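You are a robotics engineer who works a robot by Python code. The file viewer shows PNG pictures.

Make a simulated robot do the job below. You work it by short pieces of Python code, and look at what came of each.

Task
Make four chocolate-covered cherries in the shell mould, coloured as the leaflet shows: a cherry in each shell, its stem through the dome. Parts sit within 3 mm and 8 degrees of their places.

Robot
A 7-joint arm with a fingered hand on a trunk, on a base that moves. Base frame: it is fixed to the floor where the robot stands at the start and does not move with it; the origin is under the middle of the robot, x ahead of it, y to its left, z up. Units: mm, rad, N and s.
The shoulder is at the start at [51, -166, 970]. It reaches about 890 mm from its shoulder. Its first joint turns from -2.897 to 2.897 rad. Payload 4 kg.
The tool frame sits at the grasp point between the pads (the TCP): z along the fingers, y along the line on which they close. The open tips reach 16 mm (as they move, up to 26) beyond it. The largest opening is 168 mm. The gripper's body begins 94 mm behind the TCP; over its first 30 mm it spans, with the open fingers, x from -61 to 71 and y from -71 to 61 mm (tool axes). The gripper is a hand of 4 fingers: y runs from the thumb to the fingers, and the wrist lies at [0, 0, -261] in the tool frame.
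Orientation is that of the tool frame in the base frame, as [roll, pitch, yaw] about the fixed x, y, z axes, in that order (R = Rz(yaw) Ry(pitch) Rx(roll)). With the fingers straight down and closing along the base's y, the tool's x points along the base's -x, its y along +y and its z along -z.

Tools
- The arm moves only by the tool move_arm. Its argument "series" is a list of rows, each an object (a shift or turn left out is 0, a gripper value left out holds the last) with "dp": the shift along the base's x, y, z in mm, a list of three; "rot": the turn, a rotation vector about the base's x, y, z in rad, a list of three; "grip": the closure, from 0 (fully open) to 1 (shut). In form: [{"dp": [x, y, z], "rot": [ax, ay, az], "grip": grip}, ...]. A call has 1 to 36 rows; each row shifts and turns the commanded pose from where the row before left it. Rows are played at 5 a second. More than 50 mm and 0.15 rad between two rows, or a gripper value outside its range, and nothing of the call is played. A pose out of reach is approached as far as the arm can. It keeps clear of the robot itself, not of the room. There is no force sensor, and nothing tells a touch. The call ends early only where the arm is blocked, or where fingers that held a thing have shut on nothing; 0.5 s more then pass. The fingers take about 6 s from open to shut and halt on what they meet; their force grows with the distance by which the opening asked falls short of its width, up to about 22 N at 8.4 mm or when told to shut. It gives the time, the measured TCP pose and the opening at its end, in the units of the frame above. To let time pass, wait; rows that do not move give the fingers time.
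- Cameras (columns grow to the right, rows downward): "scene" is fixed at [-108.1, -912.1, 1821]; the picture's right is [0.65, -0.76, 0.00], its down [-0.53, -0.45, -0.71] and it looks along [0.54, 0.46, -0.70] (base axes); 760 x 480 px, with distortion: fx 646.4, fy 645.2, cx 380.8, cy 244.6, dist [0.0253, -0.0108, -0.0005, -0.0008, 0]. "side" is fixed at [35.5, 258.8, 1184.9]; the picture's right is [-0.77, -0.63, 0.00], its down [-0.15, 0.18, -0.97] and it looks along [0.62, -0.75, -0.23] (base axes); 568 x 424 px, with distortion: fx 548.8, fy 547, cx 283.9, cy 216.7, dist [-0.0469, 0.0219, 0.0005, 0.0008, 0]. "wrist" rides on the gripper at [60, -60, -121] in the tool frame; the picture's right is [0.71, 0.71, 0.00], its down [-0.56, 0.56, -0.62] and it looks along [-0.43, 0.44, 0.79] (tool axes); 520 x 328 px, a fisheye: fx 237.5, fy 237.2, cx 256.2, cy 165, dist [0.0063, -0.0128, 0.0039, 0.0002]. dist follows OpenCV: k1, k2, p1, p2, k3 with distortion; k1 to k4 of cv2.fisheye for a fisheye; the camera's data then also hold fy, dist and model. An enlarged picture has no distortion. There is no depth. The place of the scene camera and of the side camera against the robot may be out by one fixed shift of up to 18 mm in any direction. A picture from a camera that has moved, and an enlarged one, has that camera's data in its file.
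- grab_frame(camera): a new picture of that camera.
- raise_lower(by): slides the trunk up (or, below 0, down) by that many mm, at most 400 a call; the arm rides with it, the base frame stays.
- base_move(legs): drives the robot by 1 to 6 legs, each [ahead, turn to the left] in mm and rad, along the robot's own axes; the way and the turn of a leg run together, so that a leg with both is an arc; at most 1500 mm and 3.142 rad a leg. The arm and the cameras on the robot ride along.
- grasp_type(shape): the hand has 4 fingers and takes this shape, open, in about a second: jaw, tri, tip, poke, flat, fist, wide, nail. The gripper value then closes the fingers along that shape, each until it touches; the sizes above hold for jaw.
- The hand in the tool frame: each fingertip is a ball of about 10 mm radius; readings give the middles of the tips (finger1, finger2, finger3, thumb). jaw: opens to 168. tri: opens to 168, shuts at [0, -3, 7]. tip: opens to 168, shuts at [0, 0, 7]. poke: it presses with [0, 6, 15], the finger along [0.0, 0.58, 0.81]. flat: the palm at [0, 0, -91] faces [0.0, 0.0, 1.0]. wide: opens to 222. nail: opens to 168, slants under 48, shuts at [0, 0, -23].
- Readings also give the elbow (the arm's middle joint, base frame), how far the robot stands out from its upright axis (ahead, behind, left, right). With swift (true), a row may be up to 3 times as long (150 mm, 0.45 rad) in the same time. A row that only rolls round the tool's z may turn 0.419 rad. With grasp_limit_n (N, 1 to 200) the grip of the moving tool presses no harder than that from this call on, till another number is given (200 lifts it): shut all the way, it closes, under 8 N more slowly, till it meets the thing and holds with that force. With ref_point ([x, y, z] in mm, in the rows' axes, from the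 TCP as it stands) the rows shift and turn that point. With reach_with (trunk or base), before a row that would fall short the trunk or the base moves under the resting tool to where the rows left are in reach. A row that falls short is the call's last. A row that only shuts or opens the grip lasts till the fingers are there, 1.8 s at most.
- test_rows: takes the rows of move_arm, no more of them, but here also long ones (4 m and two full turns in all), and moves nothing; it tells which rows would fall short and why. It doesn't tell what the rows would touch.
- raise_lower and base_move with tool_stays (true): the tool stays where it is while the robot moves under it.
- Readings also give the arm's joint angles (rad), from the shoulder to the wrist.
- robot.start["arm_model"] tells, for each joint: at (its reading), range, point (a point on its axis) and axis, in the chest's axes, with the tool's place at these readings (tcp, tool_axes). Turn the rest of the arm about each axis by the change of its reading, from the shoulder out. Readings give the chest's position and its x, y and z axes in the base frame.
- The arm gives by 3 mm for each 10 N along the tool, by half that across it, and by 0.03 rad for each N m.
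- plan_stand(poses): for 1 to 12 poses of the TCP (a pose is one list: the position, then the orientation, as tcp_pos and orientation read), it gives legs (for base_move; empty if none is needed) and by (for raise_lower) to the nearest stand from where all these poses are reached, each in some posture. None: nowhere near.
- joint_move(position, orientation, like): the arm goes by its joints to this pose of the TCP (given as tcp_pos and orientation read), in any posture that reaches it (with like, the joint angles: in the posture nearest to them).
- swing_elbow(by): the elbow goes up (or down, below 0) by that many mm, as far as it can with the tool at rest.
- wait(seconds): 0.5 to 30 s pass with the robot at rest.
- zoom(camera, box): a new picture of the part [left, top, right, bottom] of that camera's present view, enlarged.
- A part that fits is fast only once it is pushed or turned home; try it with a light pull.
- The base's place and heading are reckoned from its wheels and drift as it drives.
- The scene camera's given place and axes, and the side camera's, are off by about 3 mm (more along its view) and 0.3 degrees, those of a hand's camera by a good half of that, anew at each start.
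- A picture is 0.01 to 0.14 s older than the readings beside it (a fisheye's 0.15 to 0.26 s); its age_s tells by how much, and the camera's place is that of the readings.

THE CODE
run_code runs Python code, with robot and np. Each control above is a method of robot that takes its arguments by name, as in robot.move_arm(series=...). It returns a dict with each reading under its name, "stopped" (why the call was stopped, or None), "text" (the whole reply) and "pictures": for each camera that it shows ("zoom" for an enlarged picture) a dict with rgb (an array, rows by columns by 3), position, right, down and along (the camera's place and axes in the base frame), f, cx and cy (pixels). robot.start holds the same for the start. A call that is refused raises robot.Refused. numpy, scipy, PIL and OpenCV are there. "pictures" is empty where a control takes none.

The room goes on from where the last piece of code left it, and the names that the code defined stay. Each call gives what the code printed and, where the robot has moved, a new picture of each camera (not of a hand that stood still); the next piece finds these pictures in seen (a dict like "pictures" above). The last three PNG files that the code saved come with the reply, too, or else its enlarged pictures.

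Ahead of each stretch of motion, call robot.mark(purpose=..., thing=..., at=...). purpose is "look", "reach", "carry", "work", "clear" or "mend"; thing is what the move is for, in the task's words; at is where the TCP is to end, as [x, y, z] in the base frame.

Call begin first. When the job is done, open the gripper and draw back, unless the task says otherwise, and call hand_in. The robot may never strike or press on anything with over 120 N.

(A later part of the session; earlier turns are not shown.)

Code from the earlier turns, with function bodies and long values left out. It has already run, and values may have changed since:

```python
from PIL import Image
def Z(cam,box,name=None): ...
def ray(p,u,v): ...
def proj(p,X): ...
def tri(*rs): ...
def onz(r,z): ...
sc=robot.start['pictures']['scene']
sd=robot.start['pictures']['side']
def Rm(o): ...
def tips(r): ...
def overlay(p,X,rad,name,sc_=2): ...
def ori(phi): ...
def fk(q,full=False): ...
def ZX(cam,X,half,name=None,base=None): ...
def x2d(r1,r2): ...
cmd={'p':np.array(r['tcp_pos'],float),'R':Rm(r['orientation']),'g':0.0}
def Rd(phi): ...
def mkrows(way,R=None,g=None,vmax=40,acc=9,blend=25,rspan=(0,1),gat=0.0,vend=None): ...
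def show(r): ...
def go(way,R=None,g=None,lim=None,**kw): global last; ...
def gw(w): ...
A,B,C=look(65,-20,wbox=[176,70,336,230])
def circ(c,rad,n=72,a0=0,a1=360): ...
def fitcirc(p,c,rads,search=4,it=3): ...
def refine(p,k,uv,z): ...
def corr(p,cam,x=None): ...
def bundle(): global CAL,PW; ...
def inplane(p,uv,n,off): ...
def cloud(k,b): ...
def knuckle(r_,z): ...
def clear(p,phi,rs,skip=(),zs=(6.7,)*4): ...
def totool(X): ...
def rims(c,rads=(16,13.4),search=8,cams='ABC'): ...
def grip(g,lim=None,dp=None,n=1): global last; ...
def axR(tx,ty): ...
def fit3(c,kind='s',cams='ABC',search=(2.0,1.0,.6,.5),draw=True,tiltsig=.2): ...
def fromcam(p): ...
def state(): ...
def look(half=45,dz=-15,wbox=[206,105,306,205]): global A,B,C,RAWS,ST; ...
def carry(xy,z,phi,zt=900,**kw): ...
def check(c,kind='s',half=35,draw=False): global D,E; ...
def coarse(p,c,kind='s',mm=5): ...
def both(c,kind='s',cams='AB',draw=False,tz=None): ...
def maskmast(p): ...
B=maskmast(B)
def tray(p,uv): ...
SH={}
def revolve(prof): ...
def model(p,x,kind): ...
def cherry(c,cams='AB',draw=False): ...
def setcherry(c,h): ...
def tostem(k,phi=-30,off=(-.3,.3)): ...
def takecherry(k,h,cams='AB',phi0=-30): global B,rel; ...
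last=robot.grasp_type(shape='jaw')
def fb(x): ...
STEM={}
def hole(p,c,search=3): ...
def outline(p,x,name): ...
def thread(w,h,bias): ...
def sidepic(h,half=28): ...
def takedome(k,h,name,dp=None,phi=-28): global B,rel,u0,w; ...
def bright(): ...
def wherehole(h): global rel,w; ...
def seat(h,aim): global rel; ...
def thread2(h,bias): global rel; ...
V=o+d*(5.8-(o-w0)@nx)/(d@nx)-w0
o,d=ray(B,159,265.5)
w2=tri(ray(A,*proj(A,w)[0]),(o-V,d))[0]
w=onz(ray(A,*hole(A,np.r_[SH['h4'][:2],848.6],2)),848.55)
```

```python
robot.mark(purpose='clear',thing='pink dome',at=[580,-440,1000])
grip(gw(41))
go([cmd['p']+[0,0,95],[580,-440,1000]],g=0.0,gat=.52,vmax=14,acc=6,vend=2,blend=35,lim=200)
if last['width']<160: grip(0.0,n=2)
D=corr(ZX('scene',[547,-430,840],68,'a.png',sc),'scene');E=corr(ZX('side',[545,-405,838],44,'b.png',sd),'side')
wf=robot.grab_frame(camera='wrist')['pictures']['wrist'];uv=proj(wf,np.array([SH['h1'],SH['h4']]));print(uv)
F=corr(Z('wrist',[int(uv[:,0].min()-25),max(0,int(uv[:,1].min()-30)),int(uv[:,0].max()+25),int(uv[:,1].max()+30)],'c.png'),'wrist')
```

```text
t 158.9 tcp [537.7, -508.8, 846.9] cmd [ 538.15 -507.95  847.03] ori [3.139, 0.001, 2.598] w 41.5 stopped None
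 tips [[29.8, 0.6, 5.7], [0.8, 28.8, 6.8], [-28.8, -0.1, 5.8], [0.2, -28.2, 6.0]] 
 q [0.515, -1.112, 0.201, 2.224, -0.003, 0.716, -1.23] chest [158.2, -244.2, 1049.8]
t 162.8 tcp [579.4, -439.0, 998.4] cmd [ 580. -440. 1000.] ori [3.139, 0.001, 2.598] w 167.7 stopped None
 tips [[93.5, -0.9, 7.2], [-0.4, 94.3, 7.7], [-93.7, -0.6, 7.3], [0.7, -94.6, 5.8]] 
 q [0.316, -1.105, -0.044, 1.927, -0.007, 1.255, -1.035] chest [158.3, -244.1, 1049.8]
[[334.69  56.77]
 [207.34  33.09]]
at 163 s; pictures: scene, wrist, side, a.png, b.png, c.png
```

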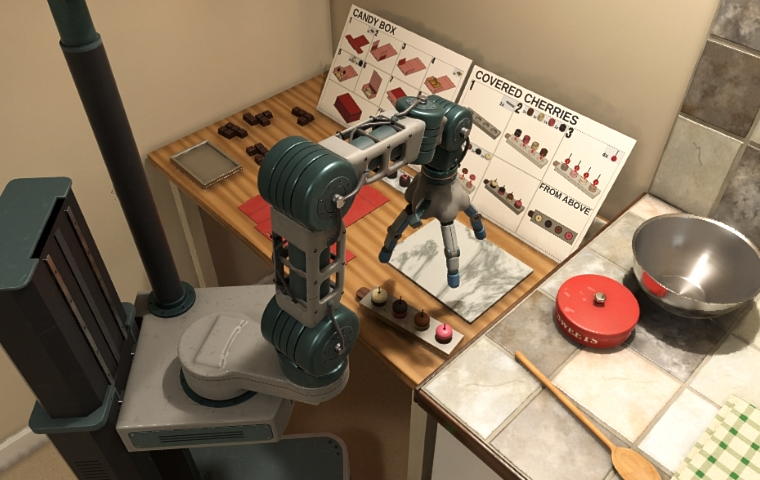

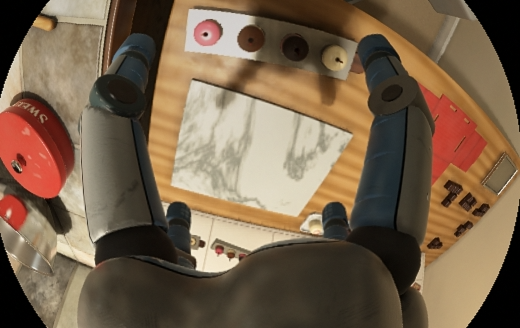

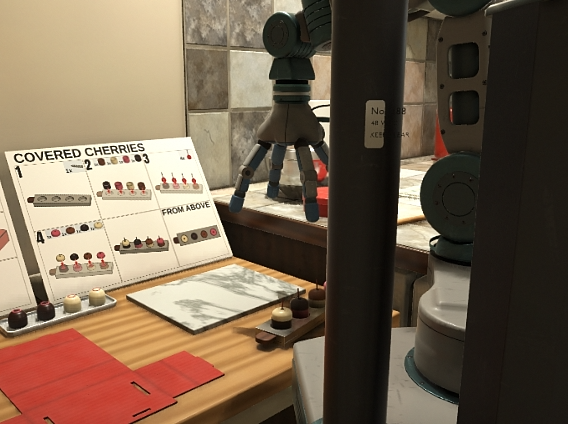

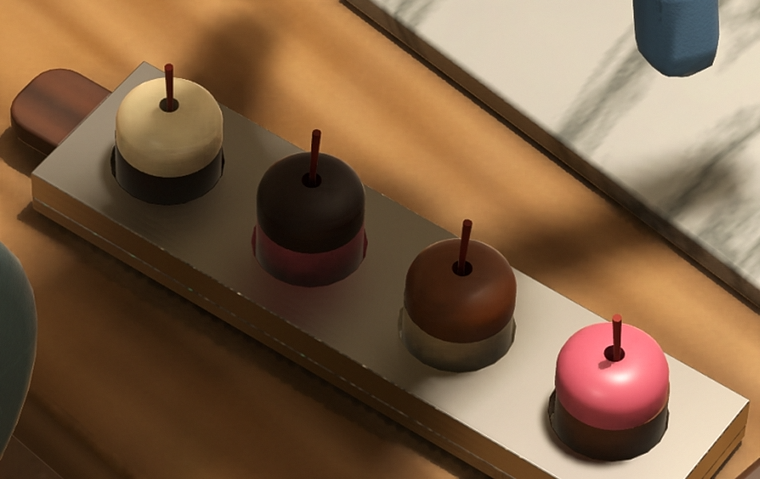

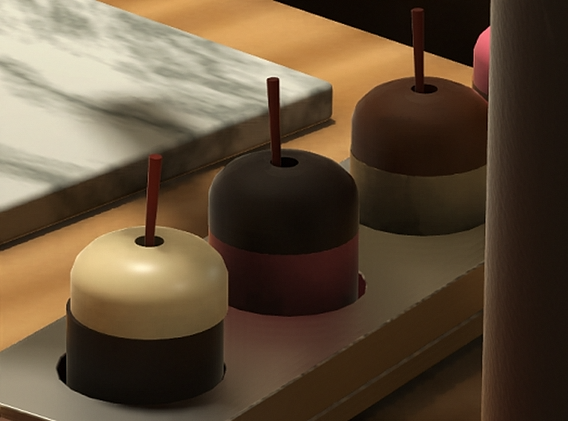

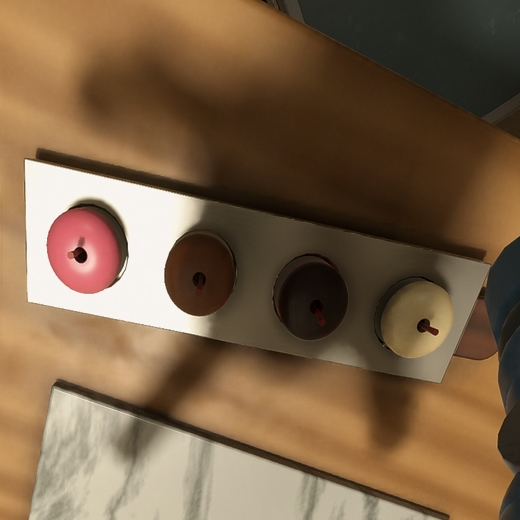

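```python
for k,uv in (('mA',(143.5,61)),('mB',(32,174.5)),('mD',(748.5,402))): print(k,onz(ray(D,*uv),821.44)-PW[k])
for h,k,t,b in (('h1','c2',(168.5,66.5),(155,155.5)),('h2','c1',(316.3,132),(272,78.5)),('h3','c4',(467.3,222),(417,9.5)),('h4','c3',(617,317),None)):
    c=np.r_[PW[h][:2],848.55];ra=ray(D,*hole(D,c,2.2))
    w=tri(ra,ray(E,*hole(E,onz(ra,848.55),1.2)))[0] if b else onz(ra,848.55)
    s=tri(ray(D,*t),ray(E,*b))[0] if b else onz(ray(D,*t),866.6)
    print(h,'dome',w-c,'stem top',s-PW[h],'moved since set',s-STEM[h],'cherry est',(s-PW[h]-(PW[k+'top']-PW[k]))[:2])
now=robot.grab_frame(camera='scene')['pictures']['scene']['rgb']
Image.fromarray(np.vstack([sc['rgb'],now])).save('a.png')
```

```text
mA [-0.05  0.36 -0.  ]
mB [-0.4  -0.23 -0.  ]
mD [-0.74 -0.49 -0.  ]
h1 dome [-0.88 -1.49  0.04] stem top [-1.79 -2.29 45.13] moved since set [-0.36 -0.73  0.05] cherry est [-0.43 -1.73]
h2 dome [0.48 0.27 0.05] stem top [ 3.15  1.01 45.12] moved since set [-0.26 -0.25 -0.07] cherry est [2.1  1.02]
h3 dome [-0.52 -0.94  0.11] stem top [ 1.36 -0.46 45.1 ] moved since set [-0.46 -0.8  -0.08] cherry est [0.62 0.27]
h4 dome [-0.22 -0.05  0.  ] stem top [-1.84 -0.79 45.16] moved since set [-0.41 -0.44  0.  ] cherry est [-0.91 -1.26]
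at 163 s; pictures: a.png
```

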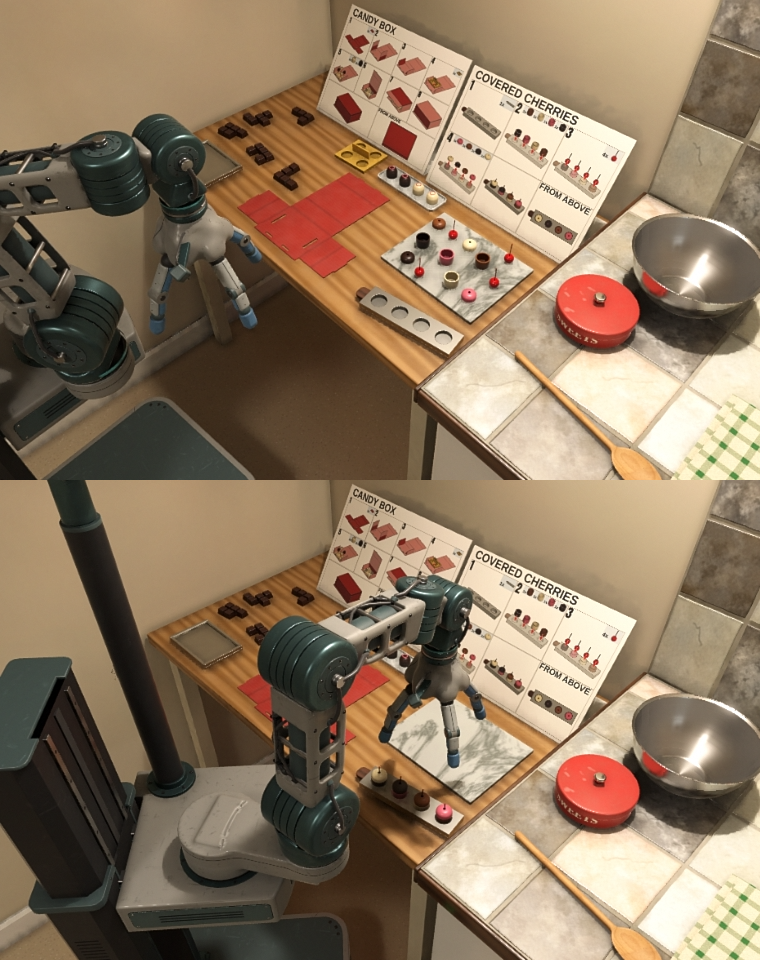

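Request:
hand_in()

```text
Handed in.
```

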